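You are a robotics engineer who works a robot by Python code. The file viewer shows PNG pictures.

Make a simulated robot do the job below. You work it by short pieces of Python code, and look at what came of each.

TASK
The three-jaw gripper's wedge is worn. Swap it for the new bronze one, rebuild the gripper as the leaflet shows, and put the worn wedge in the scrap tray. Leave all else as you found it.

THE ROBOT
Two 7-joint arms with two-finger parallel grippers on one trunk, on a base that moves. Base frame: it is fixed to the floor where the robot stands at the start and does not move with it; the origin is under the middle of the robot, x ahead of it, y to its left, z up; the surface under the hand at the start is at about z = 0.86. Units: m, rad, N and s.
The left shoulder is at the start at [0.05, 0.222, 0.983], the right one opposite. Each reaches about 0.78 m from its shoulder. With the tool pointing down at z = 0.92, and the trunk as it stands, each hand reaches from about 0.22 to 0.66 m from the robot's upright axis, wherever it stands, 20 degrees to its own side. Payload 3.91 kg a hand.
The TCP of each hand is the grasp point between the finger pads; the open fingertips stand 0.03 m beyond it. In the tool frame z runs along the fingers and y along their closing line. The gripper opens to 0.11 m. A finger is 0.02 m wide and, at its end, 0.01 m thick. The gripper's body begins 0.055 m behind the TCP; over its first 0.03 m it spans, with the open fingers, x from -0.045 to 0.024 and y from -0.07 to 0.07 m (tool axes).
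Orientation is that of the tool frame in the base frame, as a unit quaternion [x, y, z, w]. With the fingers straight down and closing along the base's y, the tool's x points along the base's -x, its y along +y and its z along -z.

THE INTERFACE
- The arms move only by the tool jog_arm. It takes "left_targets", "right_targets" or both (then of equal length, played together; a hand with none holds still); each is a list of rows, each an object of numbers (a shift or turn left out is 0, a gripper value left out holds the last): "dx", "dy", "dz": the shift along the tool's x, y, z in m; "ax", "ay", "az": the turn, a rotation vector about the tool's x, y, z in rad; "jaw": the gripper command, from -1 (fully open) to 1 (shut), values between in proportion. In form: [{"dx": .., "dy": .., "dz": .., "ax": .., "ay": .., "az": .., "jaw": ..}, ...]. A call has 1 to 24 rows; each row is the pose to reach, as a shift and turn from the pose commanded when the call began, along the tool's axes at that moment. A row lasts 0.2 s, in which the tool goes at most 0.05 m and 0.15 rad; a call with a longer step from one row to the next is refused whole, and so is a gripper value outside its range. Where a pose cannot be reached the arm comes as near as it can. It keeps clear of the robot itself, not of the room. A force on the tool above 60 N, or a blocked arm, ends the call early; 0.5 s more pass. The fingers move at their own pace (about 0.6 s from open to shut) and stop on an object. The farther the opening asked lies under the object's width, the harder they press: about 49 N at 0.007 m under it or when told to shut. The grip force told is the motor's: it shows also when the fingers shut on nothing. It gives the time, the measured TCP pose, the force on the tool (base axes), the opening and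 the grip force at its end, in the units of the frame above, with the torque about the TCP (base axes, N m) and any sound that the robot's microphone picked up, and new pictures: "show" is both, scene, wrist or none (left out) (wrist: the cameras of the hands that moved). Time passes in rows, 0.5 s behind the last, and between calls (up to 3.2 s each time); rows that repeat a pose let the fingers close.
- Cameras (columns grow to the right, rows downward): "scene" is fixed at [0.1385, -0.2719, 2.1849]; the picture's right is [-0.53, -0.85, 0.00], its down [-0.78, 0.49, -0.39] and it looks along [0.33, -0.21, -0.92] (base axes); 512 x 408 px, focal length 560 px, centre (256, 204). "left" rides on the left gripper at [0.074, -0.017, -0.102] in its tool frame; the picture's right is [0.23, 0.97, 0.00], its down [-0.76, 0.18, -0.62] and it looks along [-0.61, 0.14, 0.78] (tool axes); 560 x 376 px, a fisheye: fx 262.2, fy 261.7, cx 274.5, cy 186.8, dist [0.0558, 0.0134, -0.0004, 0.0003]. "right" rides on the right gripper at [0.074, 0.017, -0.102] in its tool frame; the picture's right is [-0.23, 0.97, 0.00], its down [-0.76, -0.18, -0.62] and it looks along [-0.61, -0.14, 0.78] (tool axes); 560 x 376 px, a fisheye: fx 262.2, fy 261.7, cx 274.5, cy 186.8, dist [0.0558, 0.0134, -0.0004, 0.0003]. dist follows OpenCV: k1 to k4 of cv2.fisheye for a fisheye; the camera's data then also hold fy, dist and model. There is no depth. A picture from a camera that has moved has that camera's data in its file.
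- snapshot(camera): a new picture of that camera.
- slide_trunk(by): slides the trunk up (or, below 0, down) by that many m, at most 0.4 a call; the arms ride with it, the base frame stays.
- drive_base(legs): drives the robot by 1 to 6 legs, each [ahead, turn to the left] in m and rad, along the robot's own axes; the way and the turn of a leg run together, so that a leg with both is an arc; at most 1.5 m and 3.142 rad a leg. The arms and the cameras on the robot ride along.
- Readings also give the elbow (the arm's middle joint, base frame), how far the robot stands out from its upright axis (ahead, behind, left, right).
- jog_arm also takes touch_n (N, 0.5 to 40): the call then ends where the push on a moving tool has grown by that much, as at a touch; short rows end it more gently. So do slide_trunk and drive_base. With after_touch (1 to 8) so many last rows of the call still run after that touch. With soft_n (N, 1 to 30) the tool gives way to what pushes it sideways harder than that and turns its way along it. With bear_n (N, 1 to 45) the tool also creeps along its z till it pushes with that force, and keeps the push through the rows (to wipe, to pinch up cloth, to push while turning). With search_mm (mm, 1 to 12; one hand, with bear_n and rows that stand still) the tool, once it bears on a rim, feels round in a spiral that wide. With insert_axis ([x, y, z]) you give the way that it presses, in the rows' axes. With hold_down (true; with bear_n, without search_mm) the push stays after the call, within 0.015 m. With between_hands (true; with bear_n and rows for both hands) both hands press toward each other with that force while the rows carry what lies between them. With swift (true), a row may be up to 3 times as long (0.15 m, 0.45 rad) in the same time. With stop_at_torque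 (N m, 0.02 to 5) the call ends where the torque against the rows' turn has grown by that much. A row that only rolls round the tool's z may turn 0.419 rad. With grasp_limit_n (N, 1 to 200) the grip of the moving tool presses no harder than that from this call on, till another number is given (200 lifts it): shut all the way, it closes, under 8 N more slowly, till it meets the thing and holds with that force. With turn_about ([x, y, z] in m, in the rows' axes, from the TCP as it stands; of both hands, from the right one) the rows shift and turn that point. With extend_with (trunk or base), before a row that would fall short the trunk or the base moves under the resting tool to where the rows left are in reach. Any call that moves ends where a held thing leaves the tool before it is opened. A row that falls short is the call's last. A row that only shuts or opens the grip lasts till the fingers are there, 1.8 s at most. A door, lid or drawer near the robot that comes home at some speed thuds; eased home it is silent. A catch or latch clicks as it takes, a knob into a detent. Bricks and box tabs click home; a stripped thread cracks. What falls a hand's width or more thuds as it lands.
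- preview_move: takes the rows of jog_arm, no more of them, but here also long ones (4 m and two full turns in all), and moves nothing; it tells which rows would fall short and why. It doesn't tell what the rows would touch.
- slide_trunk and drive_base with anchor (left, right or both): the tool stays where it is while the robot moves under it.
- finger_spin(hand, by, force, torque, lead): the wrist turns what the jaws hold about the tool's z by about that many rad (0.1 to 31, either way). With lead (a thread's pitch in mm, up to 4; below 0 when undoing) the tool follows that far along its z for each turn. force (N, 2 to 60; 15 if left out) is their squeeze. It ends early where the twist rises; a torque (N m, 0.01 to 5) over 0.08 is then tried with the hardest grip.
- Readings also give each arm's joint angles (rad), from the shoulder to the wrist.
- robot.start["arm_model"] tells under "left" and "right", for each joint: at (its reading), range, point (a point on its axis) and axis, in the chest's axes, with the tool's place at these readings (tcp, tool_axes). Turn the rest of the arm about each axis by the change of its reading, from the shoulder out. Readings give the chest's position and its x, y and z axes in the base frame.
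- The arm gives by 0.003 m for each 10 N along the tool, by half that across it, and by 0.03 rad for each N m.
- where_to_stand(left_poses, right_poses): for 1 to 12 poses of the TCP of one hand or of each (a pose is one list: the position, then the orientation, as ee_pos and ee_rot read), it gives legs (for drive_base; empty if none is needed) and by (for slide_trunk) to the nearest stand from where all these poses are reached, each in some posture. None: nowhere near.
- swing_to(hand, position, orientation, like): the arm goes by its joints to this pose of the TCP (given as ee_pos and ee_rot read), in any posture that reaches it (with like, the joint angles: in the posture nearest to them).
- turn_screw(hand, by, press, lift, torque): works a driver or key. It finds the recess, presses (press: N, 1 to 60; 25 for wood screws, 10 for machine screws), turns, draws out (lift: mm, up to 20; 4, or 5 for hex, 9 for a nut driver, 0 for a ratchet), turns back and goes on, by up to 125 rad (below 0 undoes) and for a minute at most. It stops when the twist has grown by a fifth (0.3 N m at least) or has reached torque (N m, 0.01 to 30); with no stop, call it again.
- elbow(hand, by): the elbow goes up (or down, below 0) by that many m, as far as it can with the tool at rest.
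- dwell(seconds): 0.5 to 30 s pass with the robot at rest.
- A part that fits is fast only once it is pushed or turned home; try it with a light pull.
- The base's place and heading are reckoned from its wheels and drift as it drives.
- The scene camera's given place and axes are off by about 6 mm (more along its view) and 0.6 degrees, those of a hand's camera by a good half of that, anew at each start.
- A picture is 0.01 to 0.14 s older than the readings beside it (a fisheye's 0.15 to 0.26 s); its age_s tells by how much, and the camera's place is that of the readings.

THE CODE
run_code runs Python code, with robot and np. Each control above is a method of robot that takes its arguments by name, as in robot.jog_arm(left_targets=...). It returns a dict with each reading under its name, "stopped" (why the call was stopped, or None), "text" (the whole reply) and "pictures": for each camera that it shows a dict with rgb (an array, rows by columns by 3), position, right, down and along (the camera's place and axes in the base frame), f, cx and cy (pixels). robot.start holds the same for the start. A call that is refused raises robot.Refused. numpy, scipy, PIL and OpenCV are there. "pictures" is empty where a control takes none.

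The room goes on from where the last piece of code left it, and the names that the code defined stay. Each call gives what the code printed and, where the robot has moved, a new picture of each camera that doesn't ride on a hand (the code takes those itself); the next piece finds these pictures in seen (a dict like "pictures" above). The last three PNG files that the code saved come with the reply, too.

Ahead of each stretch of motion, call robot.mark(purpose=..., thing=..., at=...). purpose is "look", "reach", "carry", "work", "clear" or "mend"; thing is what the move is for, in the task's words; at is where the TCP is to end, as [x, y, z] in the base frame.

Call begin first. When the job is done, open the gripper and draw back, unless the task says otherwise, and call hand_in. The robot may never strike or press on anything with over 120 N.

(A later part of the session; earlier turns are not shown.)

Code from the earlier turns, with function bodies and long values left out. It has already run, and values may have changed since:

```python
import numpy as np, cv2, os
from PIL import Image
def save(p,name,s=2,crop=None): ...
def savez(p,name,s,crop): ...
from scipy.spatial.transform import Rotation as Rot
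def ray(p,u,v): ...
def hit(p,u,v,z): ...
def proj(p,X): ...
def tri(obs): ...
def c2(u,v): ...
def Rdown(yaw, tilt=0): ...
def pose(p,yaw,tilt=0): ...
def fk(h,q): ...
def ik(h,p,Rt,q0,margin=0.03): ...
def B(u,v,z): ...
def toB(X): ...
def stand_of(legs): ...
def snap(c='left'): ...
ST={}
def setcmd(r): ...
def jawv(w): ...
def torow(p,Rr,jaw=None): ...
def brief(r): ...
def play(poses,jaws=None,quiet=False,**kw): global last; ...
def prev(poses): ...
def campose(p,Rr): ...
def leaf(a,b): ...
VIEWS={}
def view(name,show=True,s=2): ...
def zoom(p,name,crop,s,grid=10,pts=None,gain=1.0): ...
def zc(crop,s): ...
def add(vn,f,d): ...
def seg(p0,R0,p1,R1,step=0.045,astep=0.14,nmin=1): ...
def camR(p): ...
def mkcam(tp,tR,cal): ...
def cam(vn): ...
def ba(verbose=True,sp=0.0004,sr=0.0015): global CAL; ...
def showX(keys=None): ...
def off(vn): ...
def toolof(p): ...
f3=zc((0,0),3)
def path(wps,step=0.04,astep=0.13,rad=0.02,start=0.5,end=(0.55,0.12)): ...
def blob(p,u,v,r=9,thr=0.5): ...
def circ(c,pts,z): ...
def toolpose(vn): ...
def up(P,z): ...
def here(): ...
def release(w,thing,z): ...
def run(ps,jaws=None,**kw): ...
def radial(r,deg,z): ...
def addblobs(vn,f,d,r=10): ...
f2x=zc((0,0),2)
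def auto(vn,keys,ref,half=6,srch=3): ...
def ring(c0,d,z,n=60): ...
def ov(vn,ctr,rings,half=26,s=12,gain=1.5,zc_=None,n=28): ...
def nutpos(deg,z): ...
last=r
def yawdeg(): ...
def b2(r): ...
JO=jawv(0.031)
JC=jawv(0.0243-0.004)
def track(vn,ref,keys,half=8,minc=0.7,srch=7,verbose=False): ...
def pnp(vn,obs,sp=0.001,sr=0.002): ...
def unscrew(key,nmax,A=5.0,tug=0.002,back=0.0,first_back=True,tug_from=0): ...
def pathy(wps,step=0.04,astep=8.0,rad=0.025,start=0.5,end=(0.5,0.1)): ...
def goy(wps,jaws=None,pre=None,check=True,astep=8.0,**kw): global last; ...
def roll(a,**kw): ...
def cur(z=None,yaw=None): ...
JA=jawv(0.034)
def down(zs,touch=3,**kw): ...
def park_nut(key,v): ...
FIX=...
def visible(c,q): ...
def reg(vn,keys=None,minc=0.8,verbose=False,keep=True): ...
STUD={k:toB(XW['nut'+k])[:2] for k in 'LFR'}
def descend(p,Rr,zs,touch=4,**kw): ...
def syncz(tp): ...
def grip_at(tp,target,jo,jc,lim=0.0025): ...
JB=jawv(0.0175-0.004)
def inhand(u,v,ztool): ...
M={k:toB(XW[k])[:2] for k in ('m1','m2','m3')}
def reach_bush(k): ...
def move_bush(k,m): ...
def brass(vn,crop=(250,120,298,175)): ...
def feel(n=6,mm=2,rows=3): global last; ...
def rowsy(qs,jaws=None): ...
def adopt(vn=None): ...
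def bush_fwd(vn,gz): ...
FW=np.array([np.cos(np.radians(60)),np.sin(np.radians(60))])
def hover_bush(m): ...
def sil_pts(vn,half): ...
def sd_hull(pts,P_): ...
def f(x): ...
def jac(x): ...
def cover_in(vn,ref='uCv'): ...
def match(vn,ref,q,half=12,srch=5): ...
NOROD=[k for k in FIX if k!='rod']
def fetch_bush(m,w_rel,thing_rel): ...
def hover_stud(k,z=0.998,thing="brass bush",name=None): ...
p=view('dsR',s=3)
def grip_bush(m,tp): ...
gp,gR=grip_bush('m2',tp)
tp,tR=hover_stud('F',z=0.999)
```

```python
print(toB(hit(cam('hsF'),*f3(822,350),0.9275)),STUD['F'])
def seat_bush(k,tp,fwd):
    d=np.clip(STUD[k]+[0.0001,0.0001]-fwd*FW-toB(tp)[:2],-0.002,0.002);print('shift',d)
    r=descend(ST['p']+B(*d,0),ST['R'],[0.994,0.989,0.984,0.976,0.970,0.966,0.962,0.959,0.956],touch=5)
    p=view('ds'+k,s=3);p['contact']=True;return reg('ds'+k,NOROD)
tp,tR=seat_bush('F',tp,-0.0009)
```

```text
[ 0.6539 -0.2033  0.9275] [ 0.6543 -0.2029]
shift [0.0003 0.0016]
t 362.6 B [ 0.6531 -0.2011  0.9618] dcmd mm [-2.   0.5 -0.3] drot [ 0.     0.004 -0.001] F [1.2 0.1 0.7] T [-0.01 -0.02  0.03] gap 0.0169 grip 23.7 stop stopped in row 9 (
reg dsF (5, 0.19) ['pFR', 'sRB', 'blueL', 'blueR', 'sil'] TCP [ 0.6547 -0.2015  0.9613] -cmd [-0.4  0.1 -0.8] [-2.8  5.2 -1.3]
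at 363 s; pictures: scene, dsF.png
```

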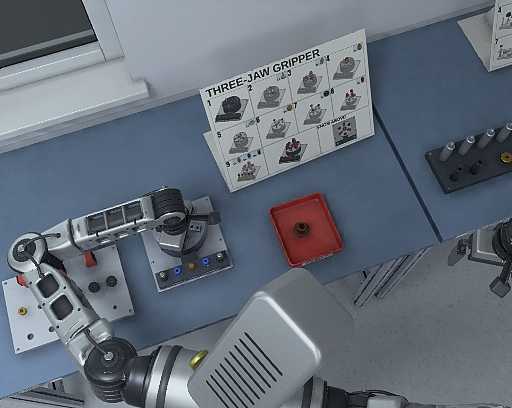

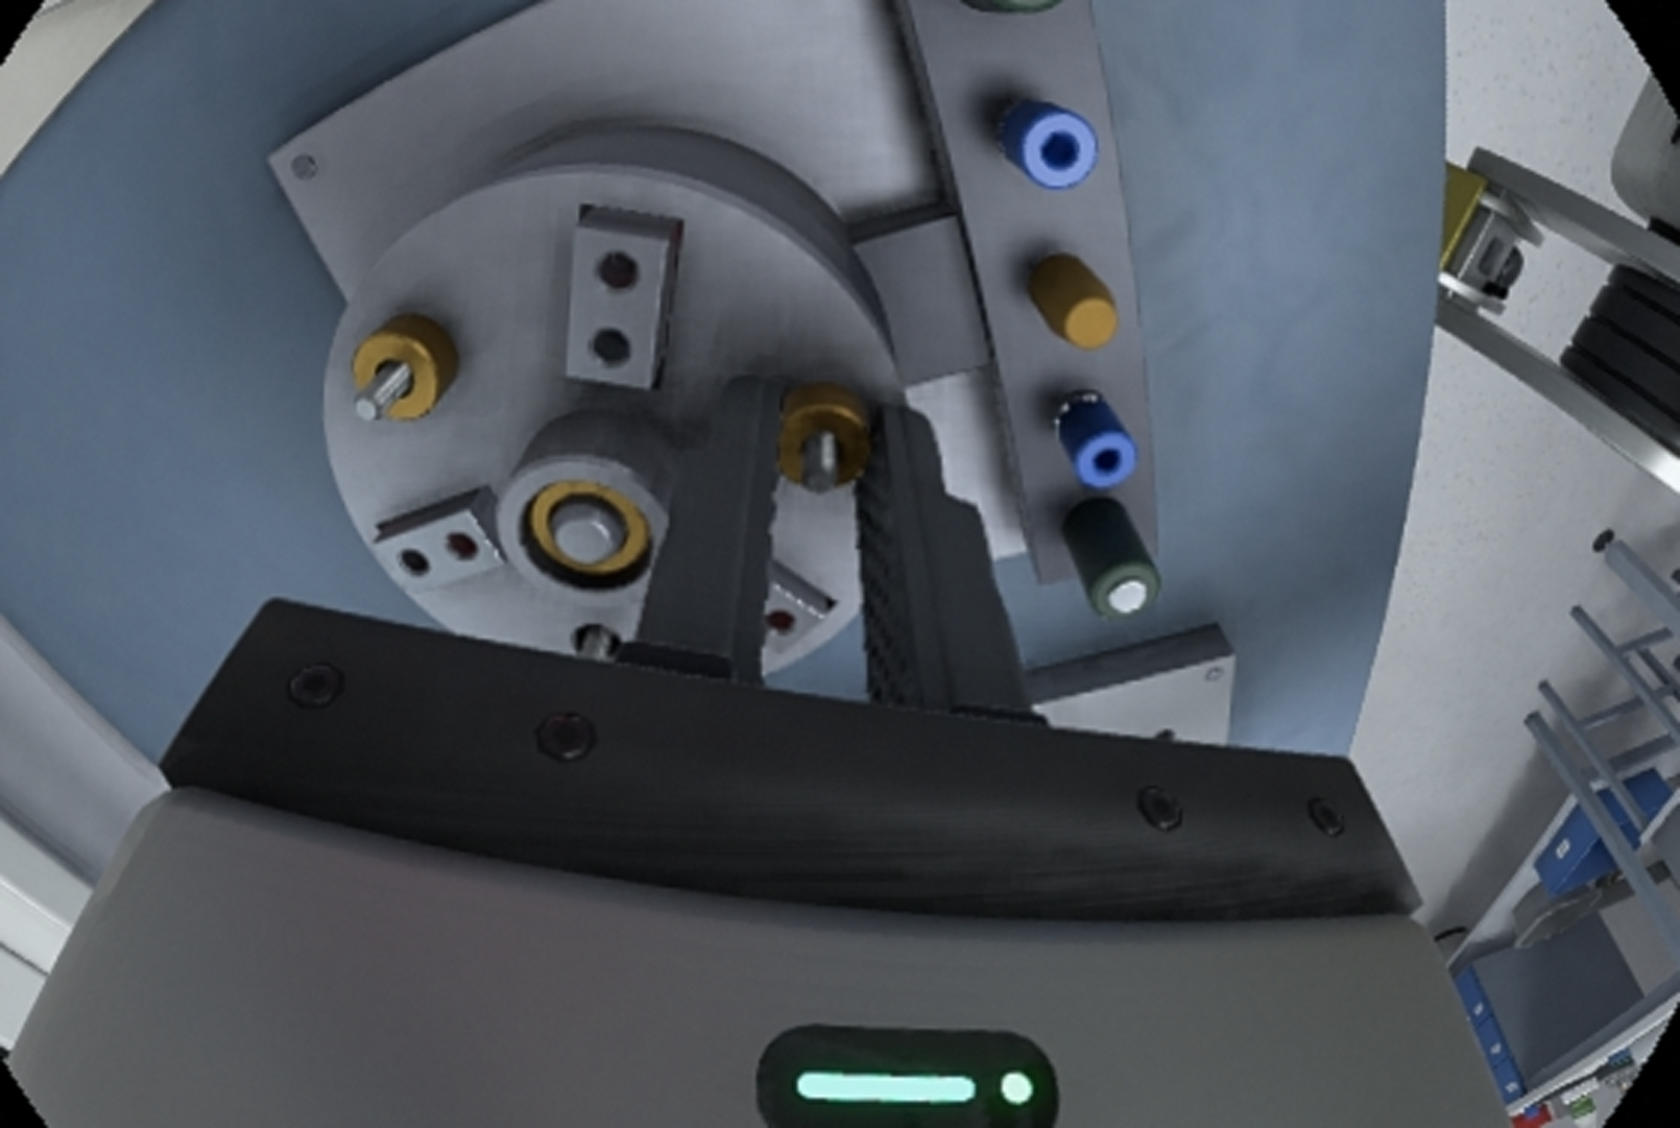

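```python
tp,tR=fetch_bush('m3',0.027,"brass bush")
gp,gR=grip_bush('m3',tp)
tp,tR=hover_stud('L',z=0.999)
f1_=(M['m3']-toB(gp)[:2])@FW;f2_=(brass('hsL')[2]-165.3)*0.00062+(gp[2]-0.9073)*0.6
print(brass('hsL'),f1_,f2_)
if abs(f1_-f2_)<0.0012 and abs(f2_)<0.002:
    tp,tR=seat_bush('L',tp,0.3*f1_+0.7*f2_)
```

```text
t 366.3 B [0.6316 0.2036 0.9193] dcmd mm [-1.6  1.1 -1.7] drot [ 0.003  0.003 -0.001] F [-0.3  0.4 -0.2] T [-0.02  0.01  0.02] gap 0.0278 grip 0.0 stop None
    ["left joints allow a turn about the tool's z of: [4.363, -1.571]"]
   q [1.232, 2.243, -1.607, 2.044, 1.623, -1.21, 1.377] rows 14
reg fm3 (4, 0.36) ['f5', 'm2', 'pFL', 'pBL'] TCP [0.633  0.2025 0.9185] -cmd [-0.2 -0.  -2.5] [3.  5.9 3.1]
t 367.1 B [0.6323 0.2028 0.9106] dcmd mm [-0.6  0.6  1.3] drot [ 0.003  0.003 -0.001] F [-0.2  0.1 -0.4] T [ 0.01  0.03 -0.03] gap 0.0278 grip 0.1 stop None
    ["left joints allow a turn about the tool's z of: [4.363, -1.571]"]
   q [1.23, 2.232, -1.635, 2.04, 1.609, -1.183, 1.382] rows 3
t 367.8 z 0.9105 d [-0.8  0.   1.2] F [-0.  -0.4 -0.1] Tz 0.0 gap 0.0167 23.7 q [ 1.23  2.23 -1.64  2.04  1.61 -1.18  1.39] []
reg gm3 (4, 0.53) ['f5', 'm2', 'pFL', 'pBL'] TCP [0.6325 0.2014 0.9101] -cmd [-0.4 -0.8  0.8] [3.3 5.1 3.5]
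t 371.0 B [ 0.724  -0.163   1.0012] dcmd mm [ 0.3 -0.2  2.2] drot [ 0.003  0.003 -0.001] F [ 0.3  0.1 -0.7] T [-0.   -0.03 -0.01] gap 0.0167 grip 23.5 stop None
    ["left joints allow a turn about the tool's z of: [5.411, -0.524]"]
   q [1.271, 1.033, -1.084, 1.909, 1.503, -1.836, 2.417] rows 14
reg hsL (8, 0.34) ['f1', 'f2', 'f3', 'pFR', 'sLF', 'blueL', 'greenL', 'sil'] TCP [ 0.7242 -0.1643  1.0012] -cmd [ 0.4 -1.4  2.2] [ 3.1  2.9 -1.1]
[274.    127.5   162.625  30.5  ] 0.000756447407675083 2.4021122981121752e-05
shift [-0.001   0.0016]
t 373.5 B [ 0.7225 -0.1623  0.963 ] dcmd mm [-0.3 -1.1 -0.3] drot [-0.002 -0.001 -0.001] F [ 0.4 -1.   0.4] T [-0.02 -0.02 -0.02] gap 0.0165 grip 23.0 stop stopped in row 9 (
reg dsL (6, 0.2) ['f1', 'f2', 'pFR', 'blueL', 'greenL', 'sil'] TCP [ 0.7226 -0.1626  0.9621] -cmd [-0.2 -1.4 -1.2] [-2. -0. -1.]
at 373 s; pictures: scene, hsL.png, dsL.png
```

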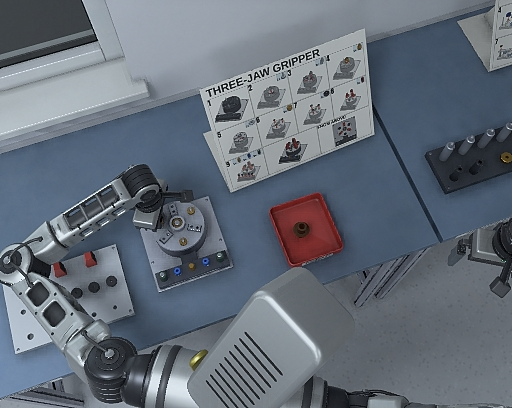

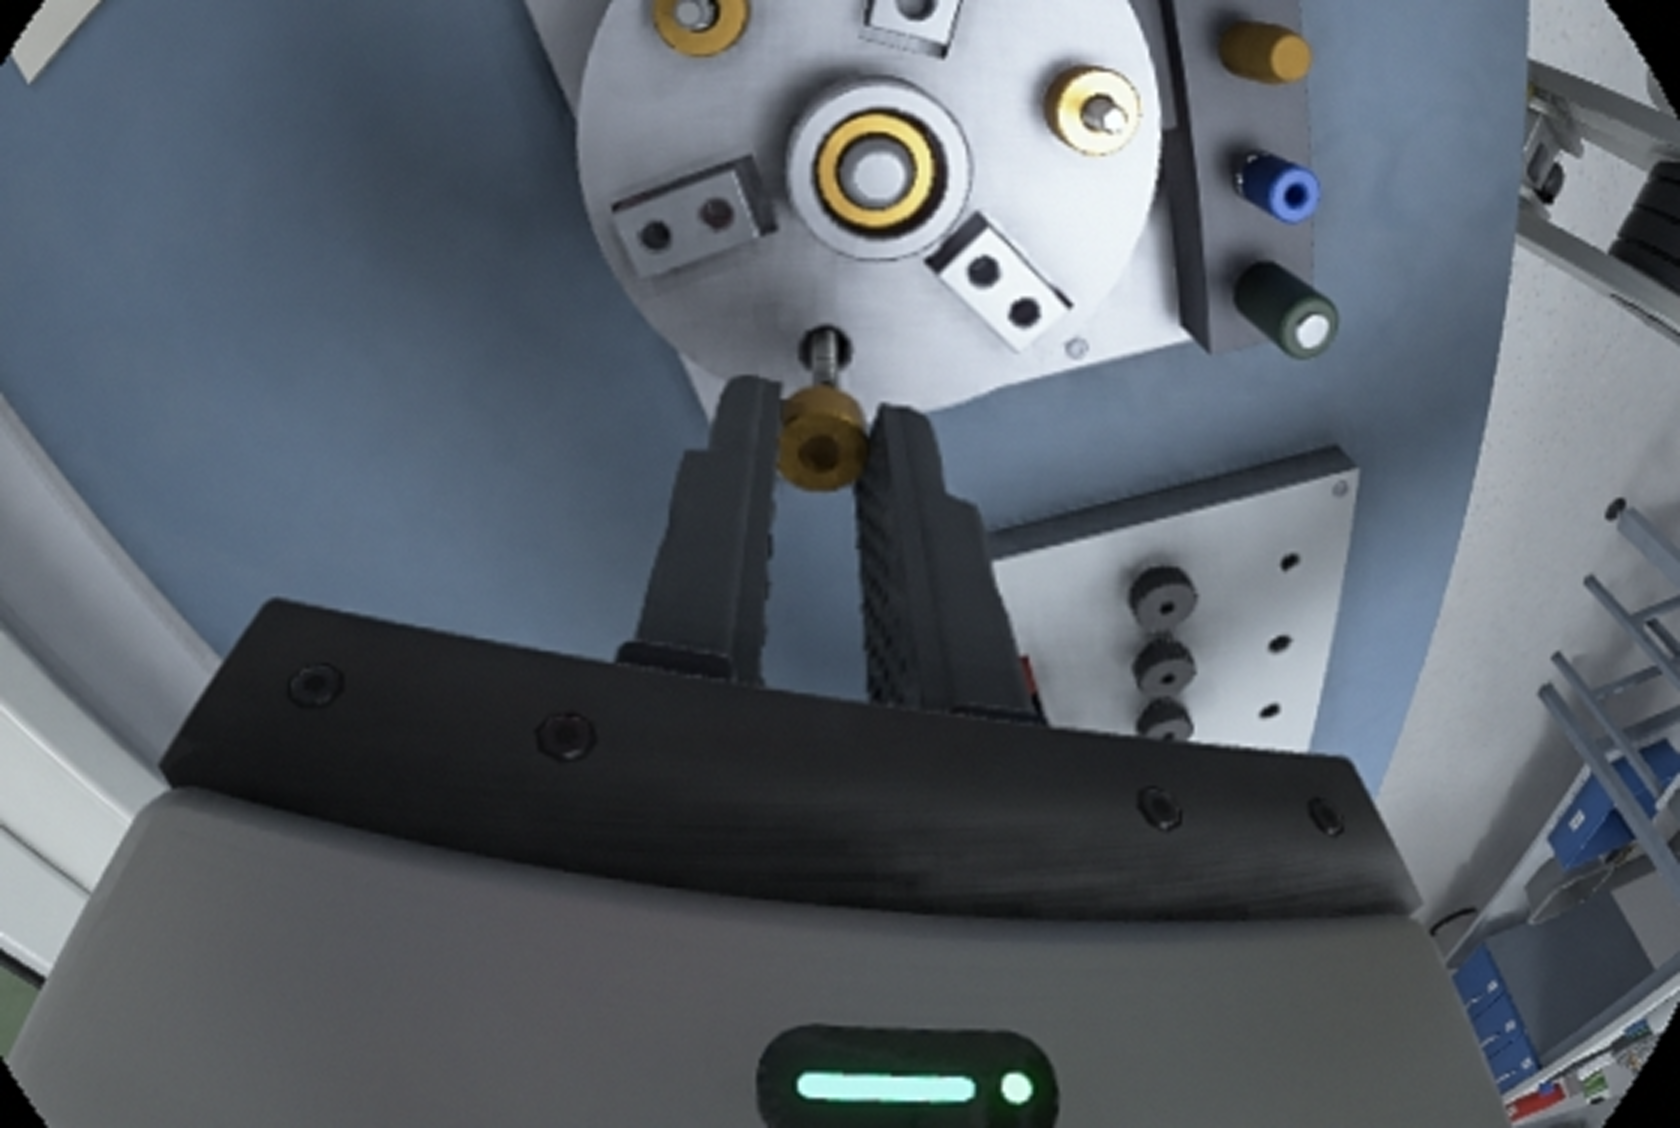

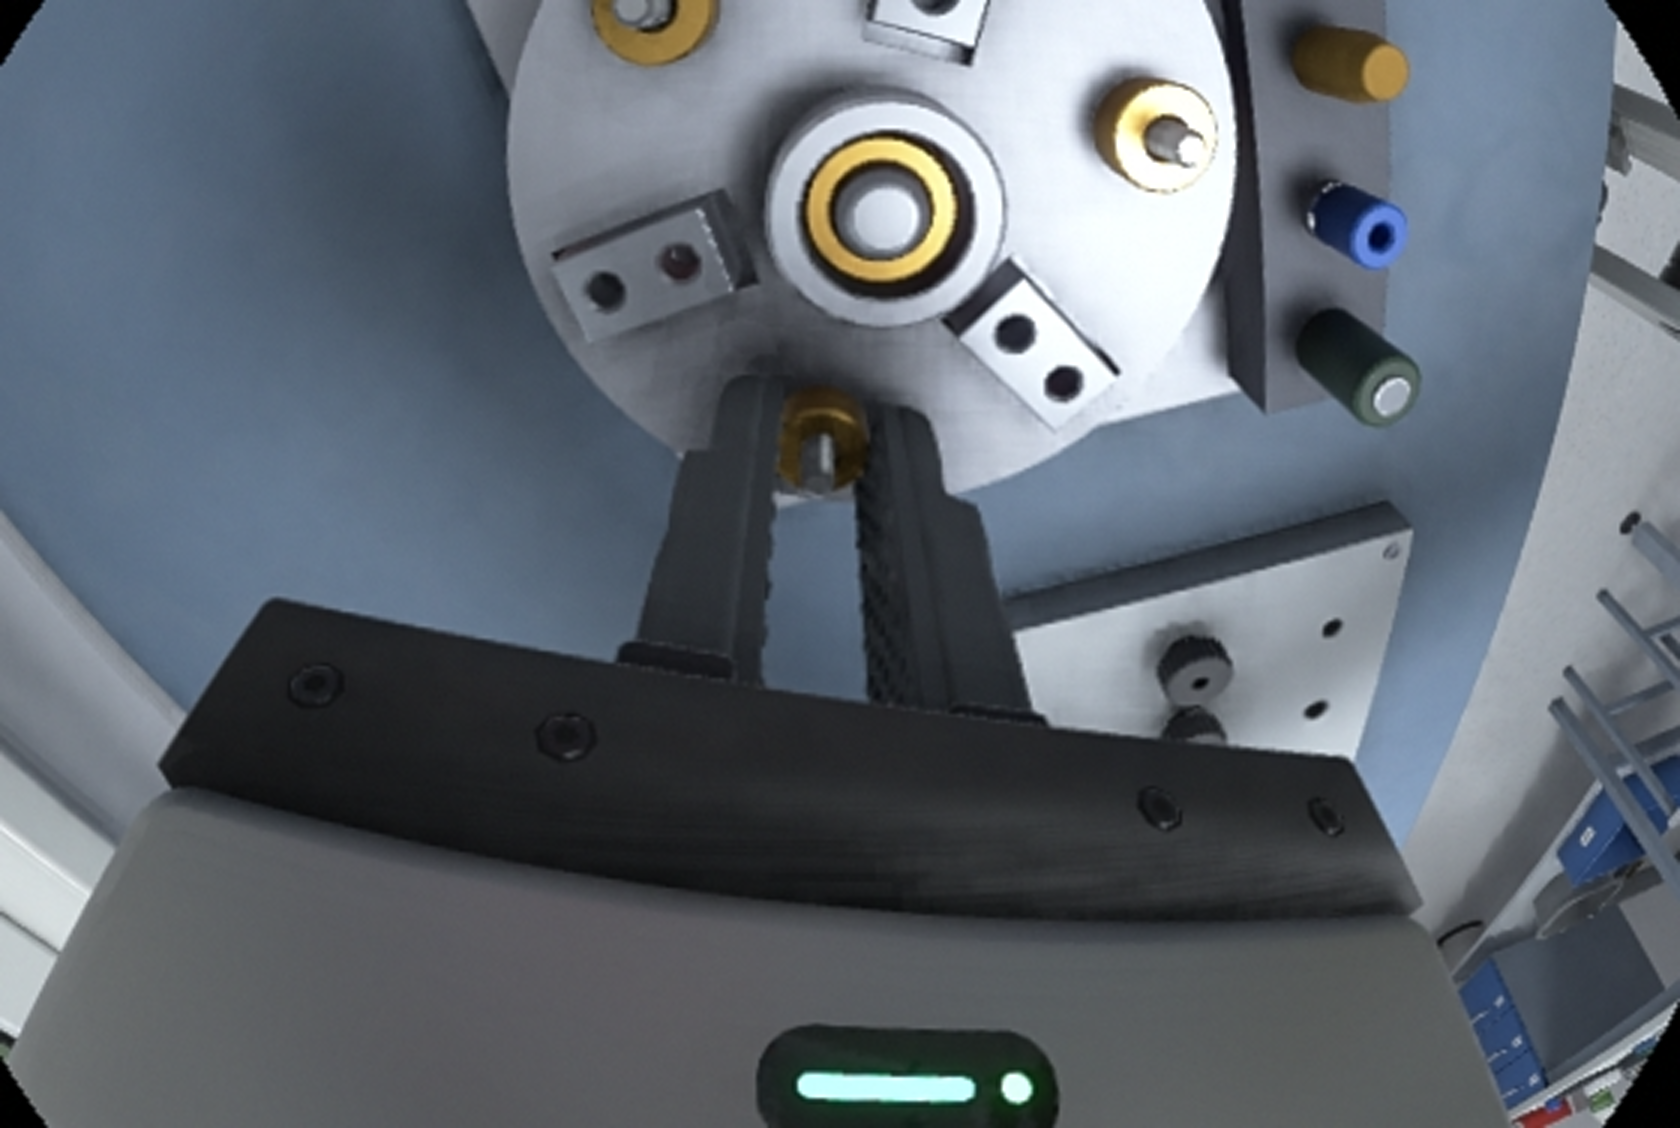

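```python
NPOS={'a':np.array([0.6325,-0.0131]),'b':np.array([0.6317,0.0292]),'c':np.array([0.6313,0.0706])}
print([toB(hit(cam(v),*f2x(*q),0.889)) for v,q in (('hm1',(491,111)),('dm1',(485,132)))])
def fetch_nut(key,w_rel,thing_rel,swift_from=None):
    release(w_rel,thing_rel,0.995)
    u,v=NPOS[key]+[0.0006,0.0004]
    robot.mark(purpose="reach",thing="black nut",at=B(u,v,0.9125).tolist())
    q=cur();far=abs(q[3]-60)>30
    if far:
        qs=[cur(1.003),(0.655,-0.09,0.995,(q[3]+60)/2),(u,v,0.965,60),(u,v,0.945,60)]
        goy(qs,jaws=[None]*3+[JA]*(len(pathy(qs,astep=22))-3),astep=22)
        goy([cur(0.927)],step=0.02,start=None)
    else:
        qs=[cur(1.003),(0.655,-0.09,0.995,60),(u,v,0.962,60),(u,v,0.927,60)];n=len(pathy(qs))
        goy(qs,jaws=[None]*3+[JA]*(n-3))
    p=view('fn'+key,False);p['contact']=True;return reg('fn'+key,NOROD)
tp,tR=fetch_nut('a',0.027,"brass bush")
rg=[(0.0248,0.889),(0.0062,0.889),(0.0248,0.879)]
Image.fromarray(ov('fna',B(*NPOS['a'],0),rg,half=32,s=14,gain=2,n=36)).save('a.png');save(VIEWS['fna'],'b.png',2)
```

```text
[array([0.6316, 0.0718, 0.889 ]), array([0.6314, 0.0716, 0.889 ])]
t 376.3 B [ 0.6333 -0.0123  0.9257] dcmd mm [ 0.2  0.4 -1.3] drot [ 0.001  0.007 -0.003] F [ 0.5 -0.2  0.7] T [0. 0. 0.] gap 0.0337 grip 0.1 stop None
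    ["left joints allow a turn about the tool's z of: [5.236, -0.698]"]
   q [0.944, 1.738, -1.176, 2.381, 1.48, -1.346, 2.26] rows 9
reg fna (4, 0.11) ['f1', 'f2', 'f3', 'sLB'] TCP [ 0.633  -0.0135  0.9265] -cmd [-0.1 -0.8 -0.5] [-0.8  5.5 -2.7]
at 376 s; pictures: scene, a.png, b.png
```

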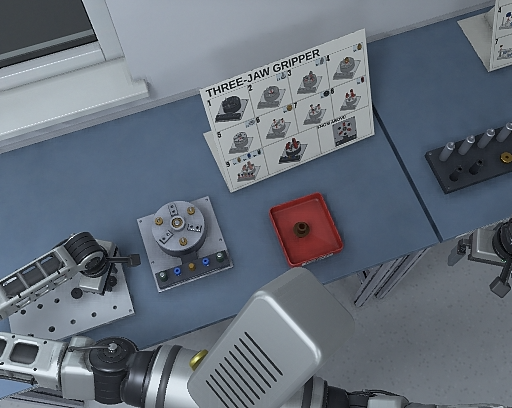

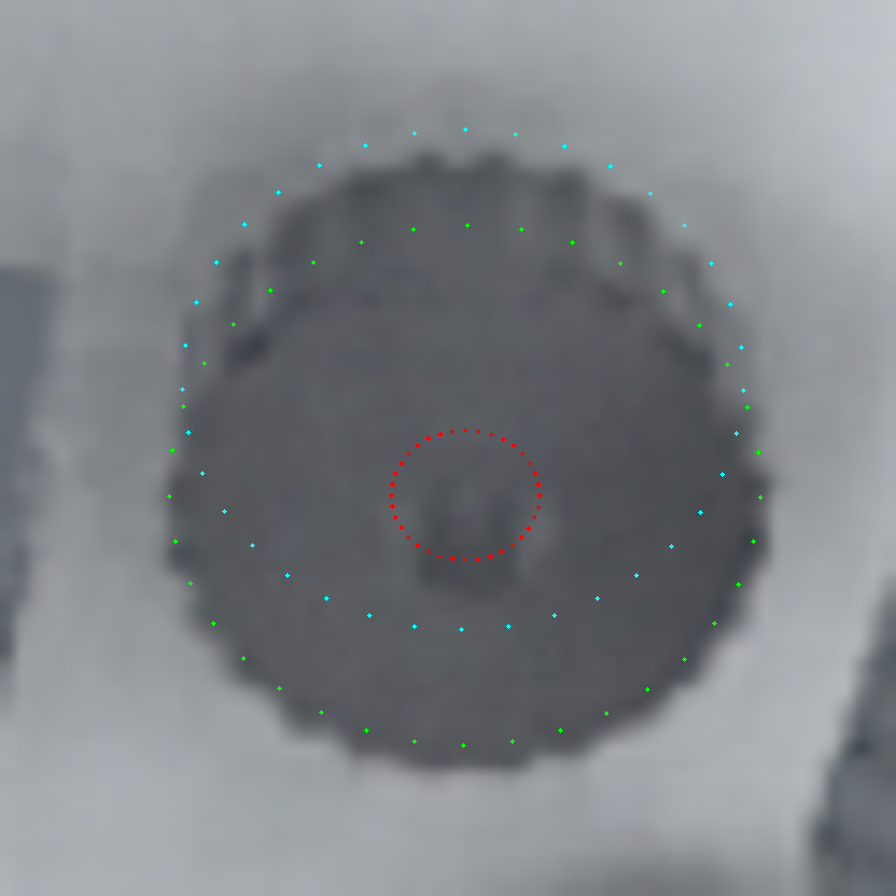

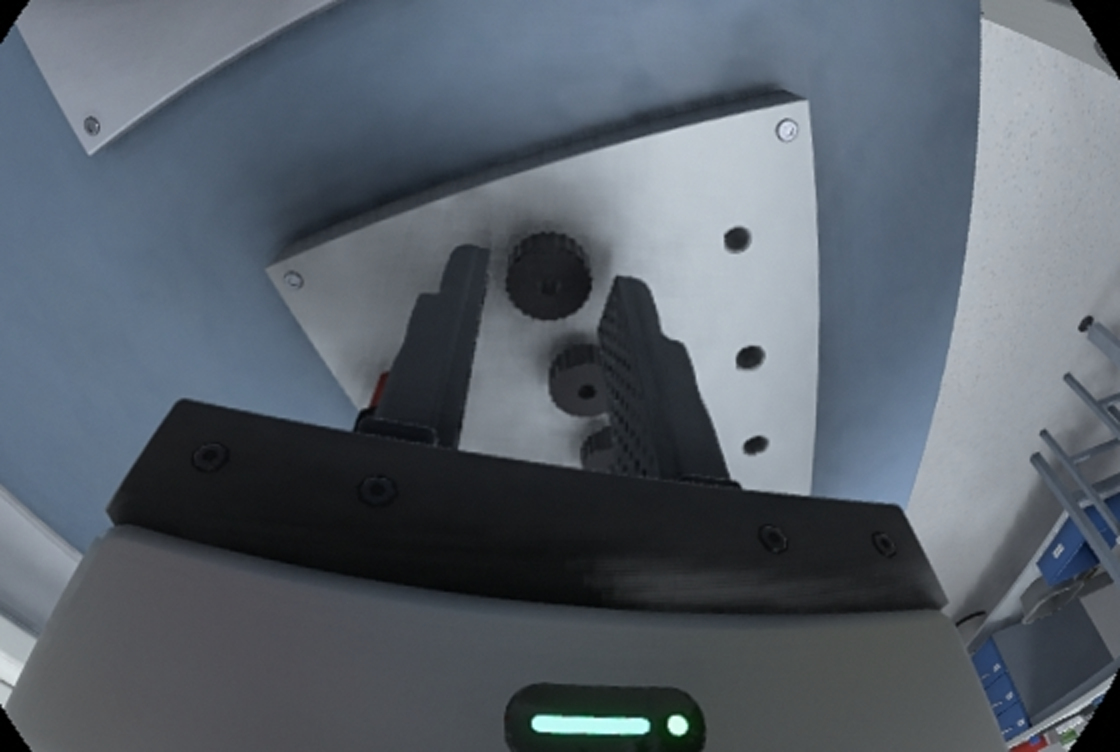

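```python
SETV={'a':'setnR','b':'setnF','c':'s8'}
def nutpix(vn):
    """far edge of the nut's top and its middle column"""
    g=VIEWS[vn]['rgb'].astype(float).mean(2);col=g[160:182,268:280].mean(1);lo=np.median(col[:5]);hi=np.median(col[-4:])
    t=(col-lo)/(hi-lo);i=np.argmax(t>0.5);return 160+i-1+(0.5-t[i-1])/(t[i]-t[i-1])
def grip_nut(key,tp):
    syncz((tp+np.array(last['left_ee_pos']))/2);d=np.clip(NPOS[key]+0.0006*FW-toB(tp)[:2],-0.002,0.002);q=cur()
    goy([(q[0]+d[0],q[1]+d[1],0.9124,60)],step=0.012,start=None)
    r=play([here()],JC,quiet=True);b2(r)
    if not 0.023<r['left_finger_gap']<0.026: raise RuntimeError('gap')
    p=view('gn'+key,False);p['contact']=True;gp,gR=reg('gn'+key,NOROD)
    sp_=toolpose(SETV[key])[0]
    dv=match('gn'+key,SETV[key],(273.5,156),half=17,srch=4);print('match',dv,nutpix('gn'+key),nutpix(SETV[key]),'dz',gp[2]-sp_[2])
    fa=(NPOS[key]+0.0006*FW-toB(gp)[:2])@FW;fb=0.0006+dv[0][1]*0.00062+(gp[2]-sp_[2])*0.6
    print('fwd by fit',fa,'by pixels',fb);return (fa+fb)/2
fwd=grip_nut('a',tp)
def hover_nut(k):
    u,v=STUD[k]+[0.0006,0.0002]-fwd*FW
    robot.mark(purpose="carry",thing="black nut",at=B(u,v,0.98).tolist())
    goy([cur(0.97),(0.66,-0.09,1.008,60),(u,v,1.012,60),(u,v,0.997,60)])
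    vn='hn'+k;p=view(vn,s=3);p['contact']=True
    return reg(vn,NOROD)
tp,tR=hover_nut('L')
```

```text
t 377.0 B [ 0.6337 -0.0115  0.9129] dcmd mm [0.8 0.3 0.5] drot [ 0.001  0.007 -0.003] F [ 0.   0.3 -0.3] T [-0.01  0.04 -0.03] gap 0.0337 grip 0.0 stop None
    ["left joints allow a turn about the tool's z of: [5.236, -0.698]"]
   q [0.916, 1.731, -1.206, 2.374, 1.44, -1.307, 2.267] rows 3
t 377.8 z 0.9128 d [0.9 0.3 0.4] F [-0.3 -0.1  0.1] Tz -0.02 gap 0.025 28.8 q [ 0.92  1.73 -1.21  2.37  1.44 -1.31  2.27] []
reg gna (4, 0.15) ['f1', 'f2', 'f3', 'sLB'] TCP [ 0.6327 -0.0124  0.9125] -cmd [-0.2 -0.6  0.1] [-1.4  6.5 -2.2]
match (array([ 0.25, -0.75]), 0.98) 171.5108620689655 172.46943127962086 dz 0.0002699299643079689
fwd by fit -0.00011864357246892914 by pixels 0.0002969579785847813
t 380.0 B [ 0.7227 -0.1614  0.9979] dcmd mm [-1.1  1.1  0.9] drot [ 0.001  0.007 -0.003] F [-0.3 -0.2 -0.7] T [-0.01 -0.02  0.01] gap 0.025 grip 29.0 stop None
    ["left joints allow a turn about the tool's z of: [5.411, -0.524]"]
   q [1.197, 1.028, -1.016, 1.918, 1.471, -1.852, 2.414] rows 9
reg hnL (8, 0.3) ['f1', 'f2', 'f3', 'pFR', 'sLF', 'blueL', 'greenL', 'sil'] TCP [ 0.7229 -0.1629  0.9977] -cmd [-0.9 -0.5  0.7] [ 0.1  6.6 -0.2]
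at 380 s; pictures: scene, hnL.png
```

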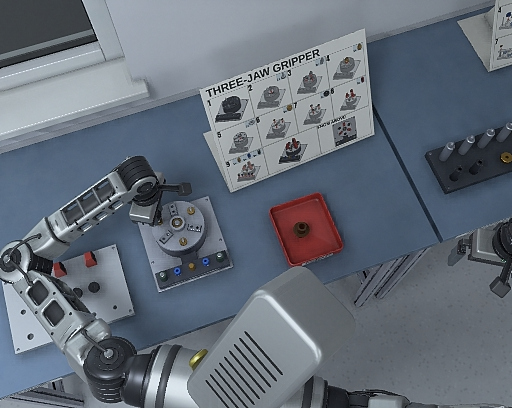

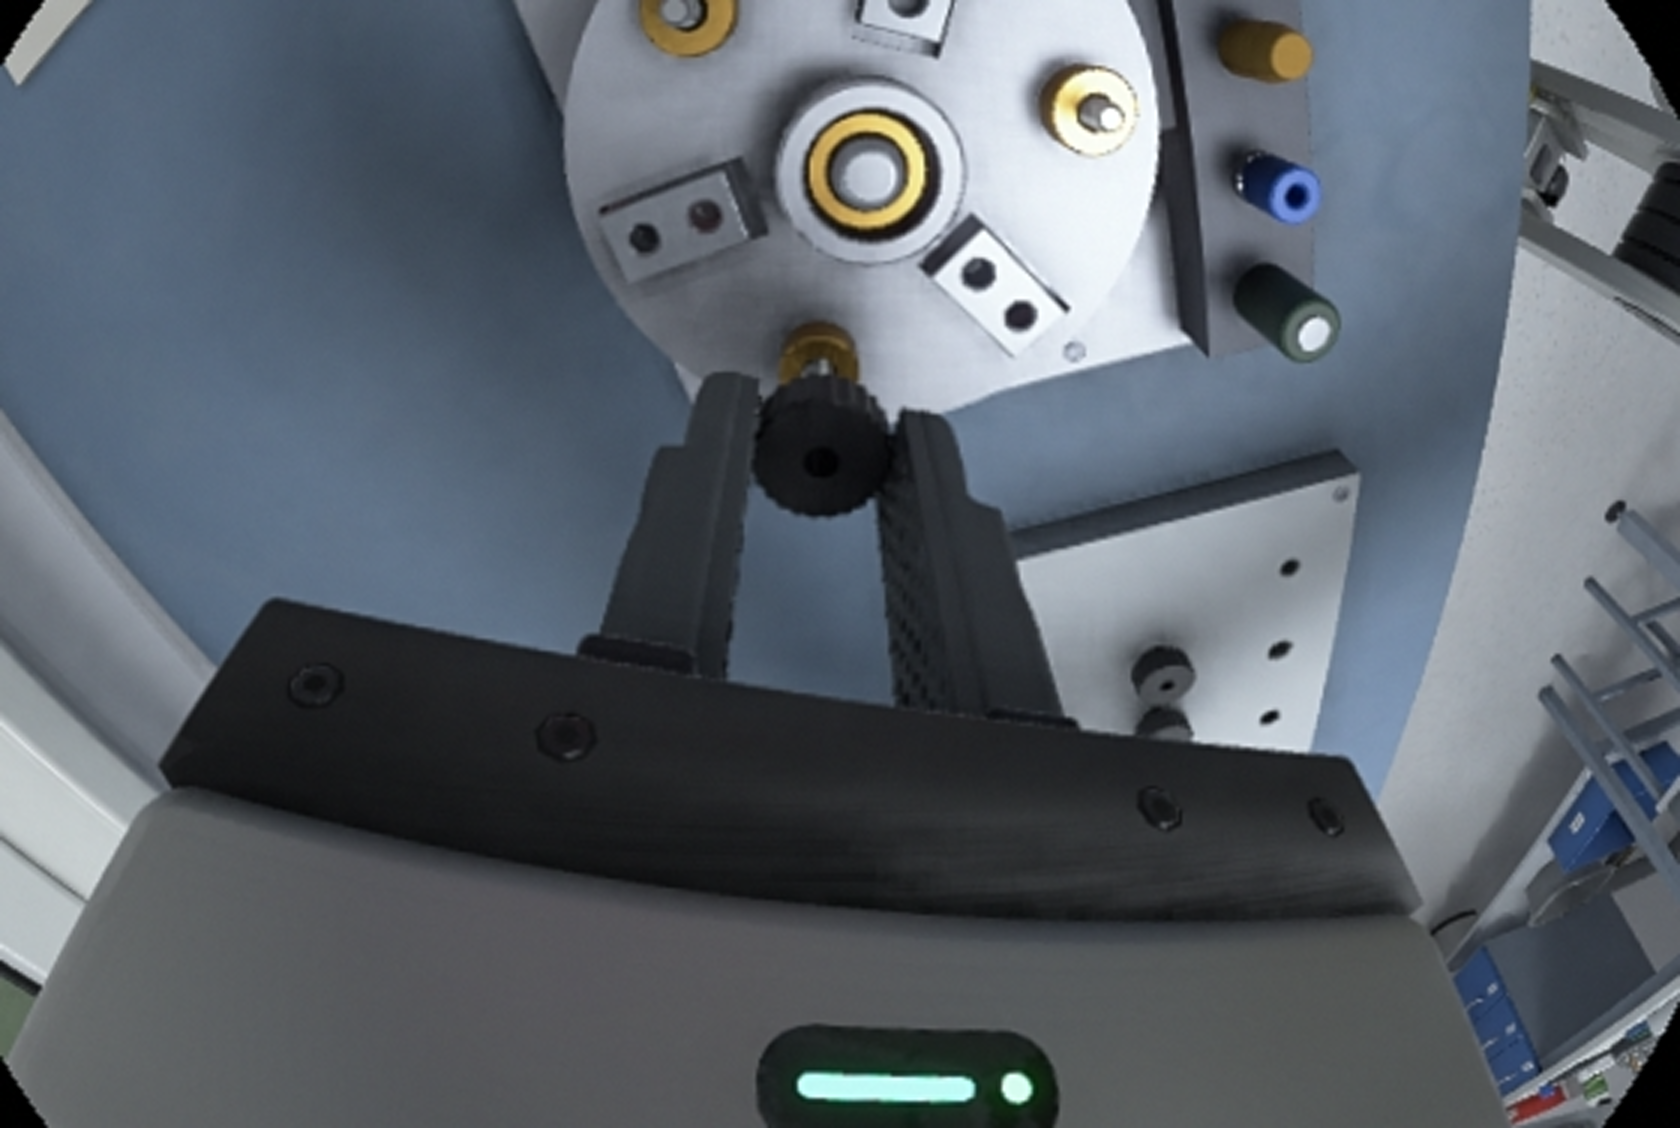

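```python
Rk=ST['R'];ST['R']=Rot.from_rotvec([0,0.003,-0.002])*Rk
def seat_nut(k,tp,tR,Rk):
    b=toB(tp+tR.apply([0,0,0.02]))[:2]+fwd*FW;d=np.clip(STUD[k]-b,-0.002,0.002);print('shift',d)
    r=descend(ST['p']+B(*d,0),Rk,[0.992,0.988,0.984,0.981,0.978,0.975,0.972],touch=4)
    p=view('dn'+k,s=3);p['contact']=True;return reg('dn'+k,NOROD)
tp,tR=seat_nut('L',tp,tR,Rk)
```

```text
shift [0.0004 0.0004]
t 382.0 B [ 0.723  -0.1628  0.9785] dcmd mm [-1.1 -0.8 -0.3] drot [-0.003  0.001  0.002] F [ 0.6 -0.1 -0.4] T [0.   0.04 0.01] gap 0.025 grip 29.2 stop stopped in row 7 (
reg dnL (6, 0.2) ['f1', 'f2', 'pFR', 'blueL', 'greenL', 'sil'] TCP [ 0.7235 -0.1624  0.9785] -cmd [-0.6 -0.3 -0.3] [-5.3  0.2  0.2]
at 382 s; pictures: scene, dnL.png
```

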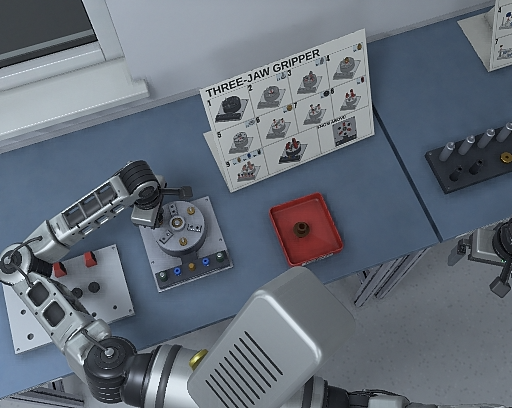

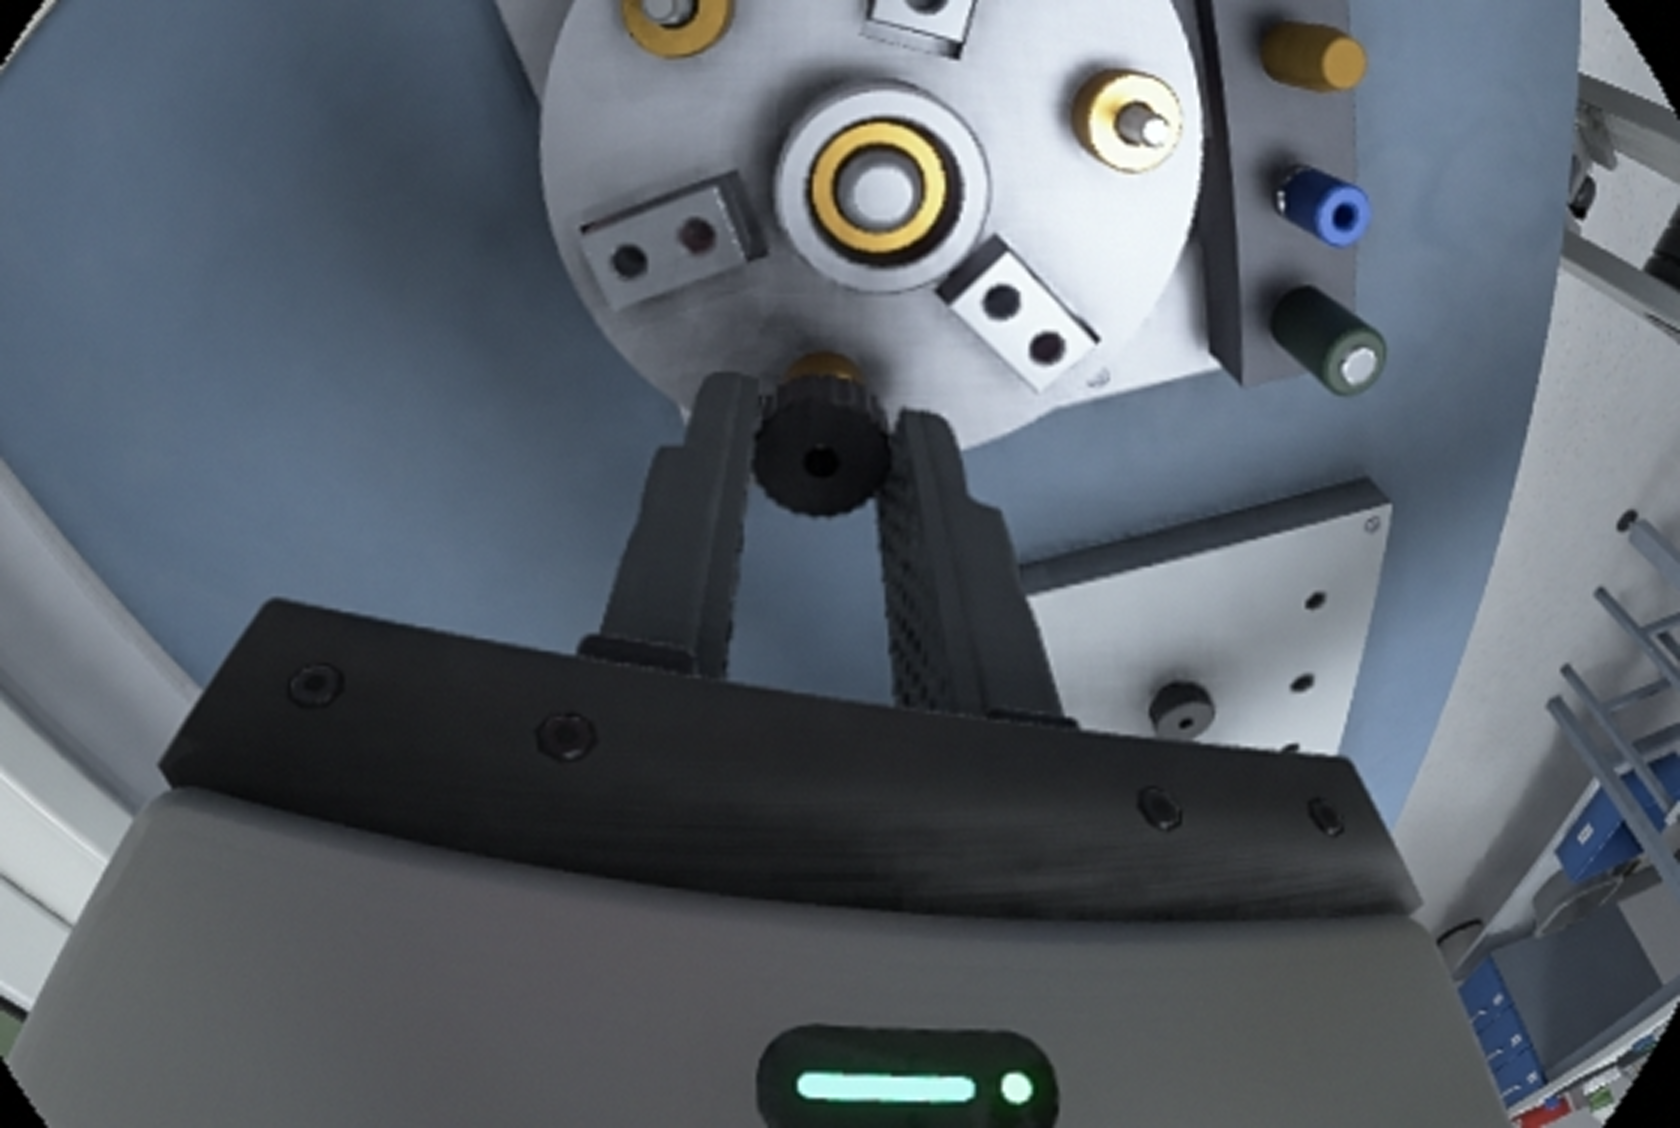

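```python
def start_thread():
    robot.mark(purpose="work",thing="black nut",at=(ST['p']-[0,0,0.004]).tolist())
    A=min(5.3,last['left_joint angles'][6]+2.68)
    r=play([(ST['p']-[0,0,0.0012],ST['R'])],quiet=True);b2(r)
    r=roll(A,dz=-0.001*A/6.283,tug=0.003,stop_at_torque=0.15);F=b2(r)
    return A,F
A,F=start_thread();print(A)
p=view('t1',s=2);p['contact']=True
```

```text
t 382.2 z 0.9785 d [-1.2 -0.8  0.9] F [0.5 0.2 3.2] Tz 0.0 gap 0.025 28.5 q [ 1.15  1.03 -1.03  1.92  1.43 -1.8   2.4 ] []
t 385.5 z 0.9784 d [-1.1 -0.1 -1.4] F [-3.3 -1.3 -3.1] Tz 0.0 gap 0.025 28.8 q [ 1.23  1.06 -1.14  1.92  1.46 -1.75 -2.68] []
5.085
at 386 s; pictures: scene, t1.png
```

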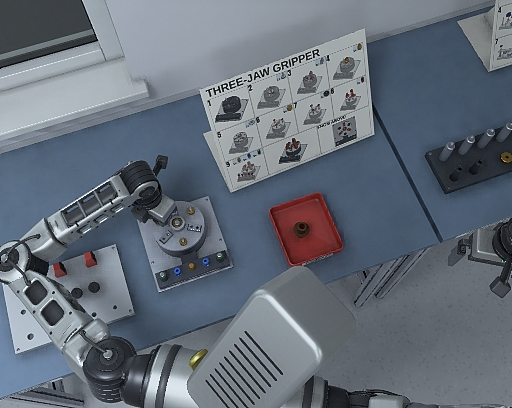

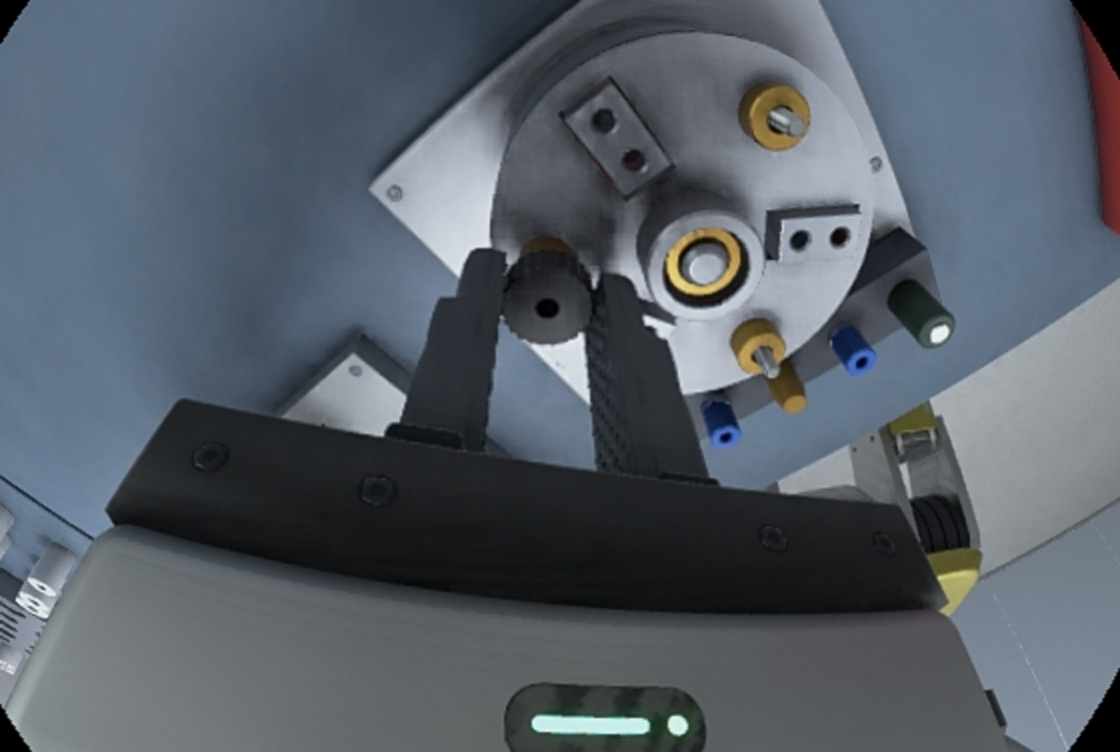

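```python
p=view('chk0',s=2)
print(last['text'])
```

```text
time: 385.5
left_ee_pos: [0.6719, -0.3125, 0.9784]
left_ee_rot: [0.85, -0.527, -0.002, 0.002]
left_wrist_force: [-3.5, -0.6, -3.1]
left_wrist_torque: [-0.08, -0.1, 0.0]
left_finger_gap: 0.025
left_grip_force: 28.8
left_joint angles: [1.23, 1.056, -1.138, 1.923, 1.464, -1.752, -2.677]
left_elbow: [0.6534, -0.0267, 1.1191]
right_ee_pos: [0.1727, -0.7896, 1.1715]
right_ee_rot: [0.37, 0.929, 0.0, -0.001]
right_wrist_force: [0.4, -0.3, 0.8]
right_wrist_torque: [0.02, 0.02, 0.01]
right_finger_gap: 0.1099
right_grip_force: 0.1
right_joint angles: [-0.176, 2.133, 0.37, 1.649, 2.136, -1.667, 0.264]
right_elbow: [-0.0722, -0.6378, 1.3256]
left joints allow a turn about the tool's z of: [0.349, -5.585]
trunk travel left (down, up): [-0.404, 0.079]
robot x, y, heading: [0.1792, -0.227, -0.753]
stands out: [0.513, 0.293, 0.542, 0.539]
chest position: [0.1799, -0.2302, 1.1638]
chest axes: [[0.727, -0.6866, -0.0001], [0.6866, 0.727, 0.0002], [0.0, -0.0002, 1.0]]
at 386 s; pictures: chk0.png
```

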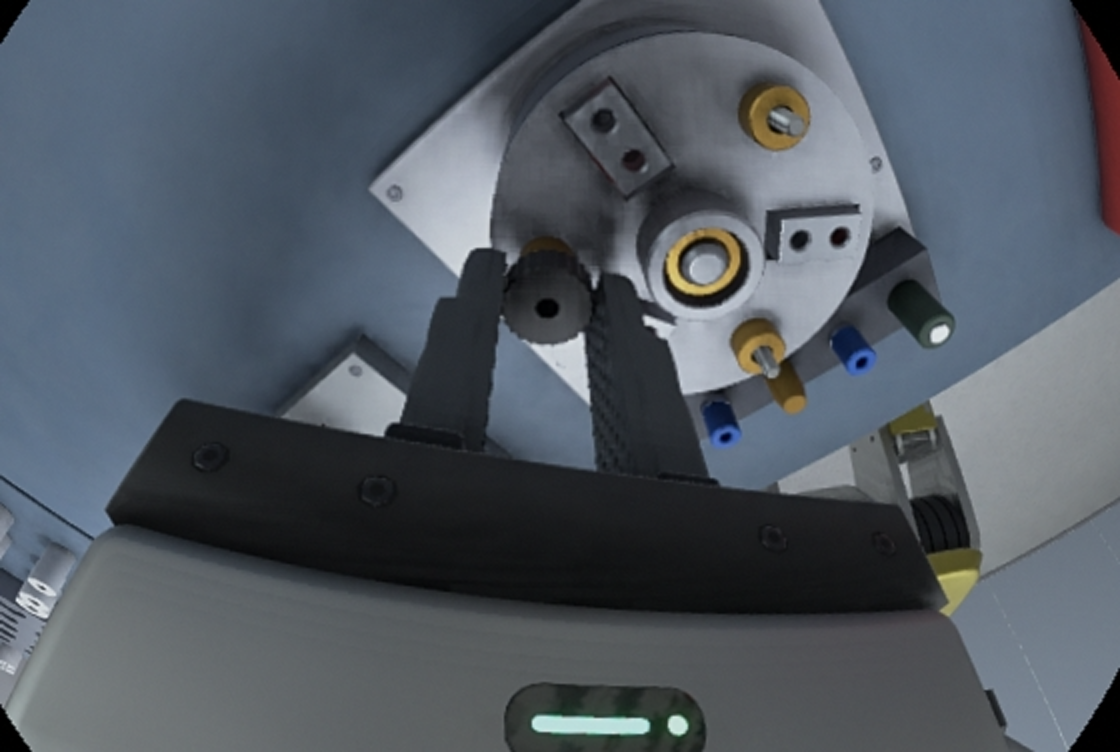

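```python
robot.mark(purpose="work",thing="black nut",at=(ST['p']-[0,0,0.005]).tolist())
TURN={'L':5.085}
def stroke(k,dz0=0.0,dxy=(0,0),A=5.3,tq=0.15):
    r=roll(-A,dz=dz0,dxy=dxy,pre=JO,jaw=JC);b2(r)
    if r['stopped']: raise RuntimeError(r['stopped'])
    y0=ST['yaw']
    r=roll(A,dz=-0.001*A/6.283,stop_at_torque=tq);F=b2(r)
    TURN[k]+=np.radians(y0-ST['yaw']);print('  turned',TURN[k],r['stopped'])
    return r,F
r,F=stroke('L',dz0=-0.0018,dxy=(-0.0003,-0.0001))
if not r['stopped'] and np.linalg.norm(F)<10:
    r,F=stroke('L')
p=view('chk1',s=2)
```

```text
t 390.2 z 0.9774 d [-0.6 -0.7 -0.6] F [0.  0.3 0.1] Tz -0.04 gap 0.0244 28.7 q [ 1.07  1.01 -0.94  1.92  1.39 -1.84  2.61] []
t 393.4 z 0.9781 d [-1.4  0.1  1. ] F [-3.1 -1.6  0.3] Tz 0.04 gap 0.0244 28.2 q [ 1.22  1.05 -1.12  1.92  1.46 -1.76 -2.68] []
  turned 10.385 None
t 397.6 z 0.9784 d [-0.5  0.8  1.3] F [-1.  -0.8 -0.3] Tz -0.04 gap 0.0248 28.9 q [ 1.08  1.01 -0.95  1.92  1.4  -1.83  2.62] []
t 400.8 z 0.9769 d [-1.9  0.   0.6] F [-3.2 -1.5  0.4] Tz 0.02 gap 0.0247 28.7 q [ 1.24  1.06 -1.14  1.92  1.47 -1.76 -2.68] []
  turned 15.684999999999999 None
at 401 s; pictures: scene, chk1.png
```

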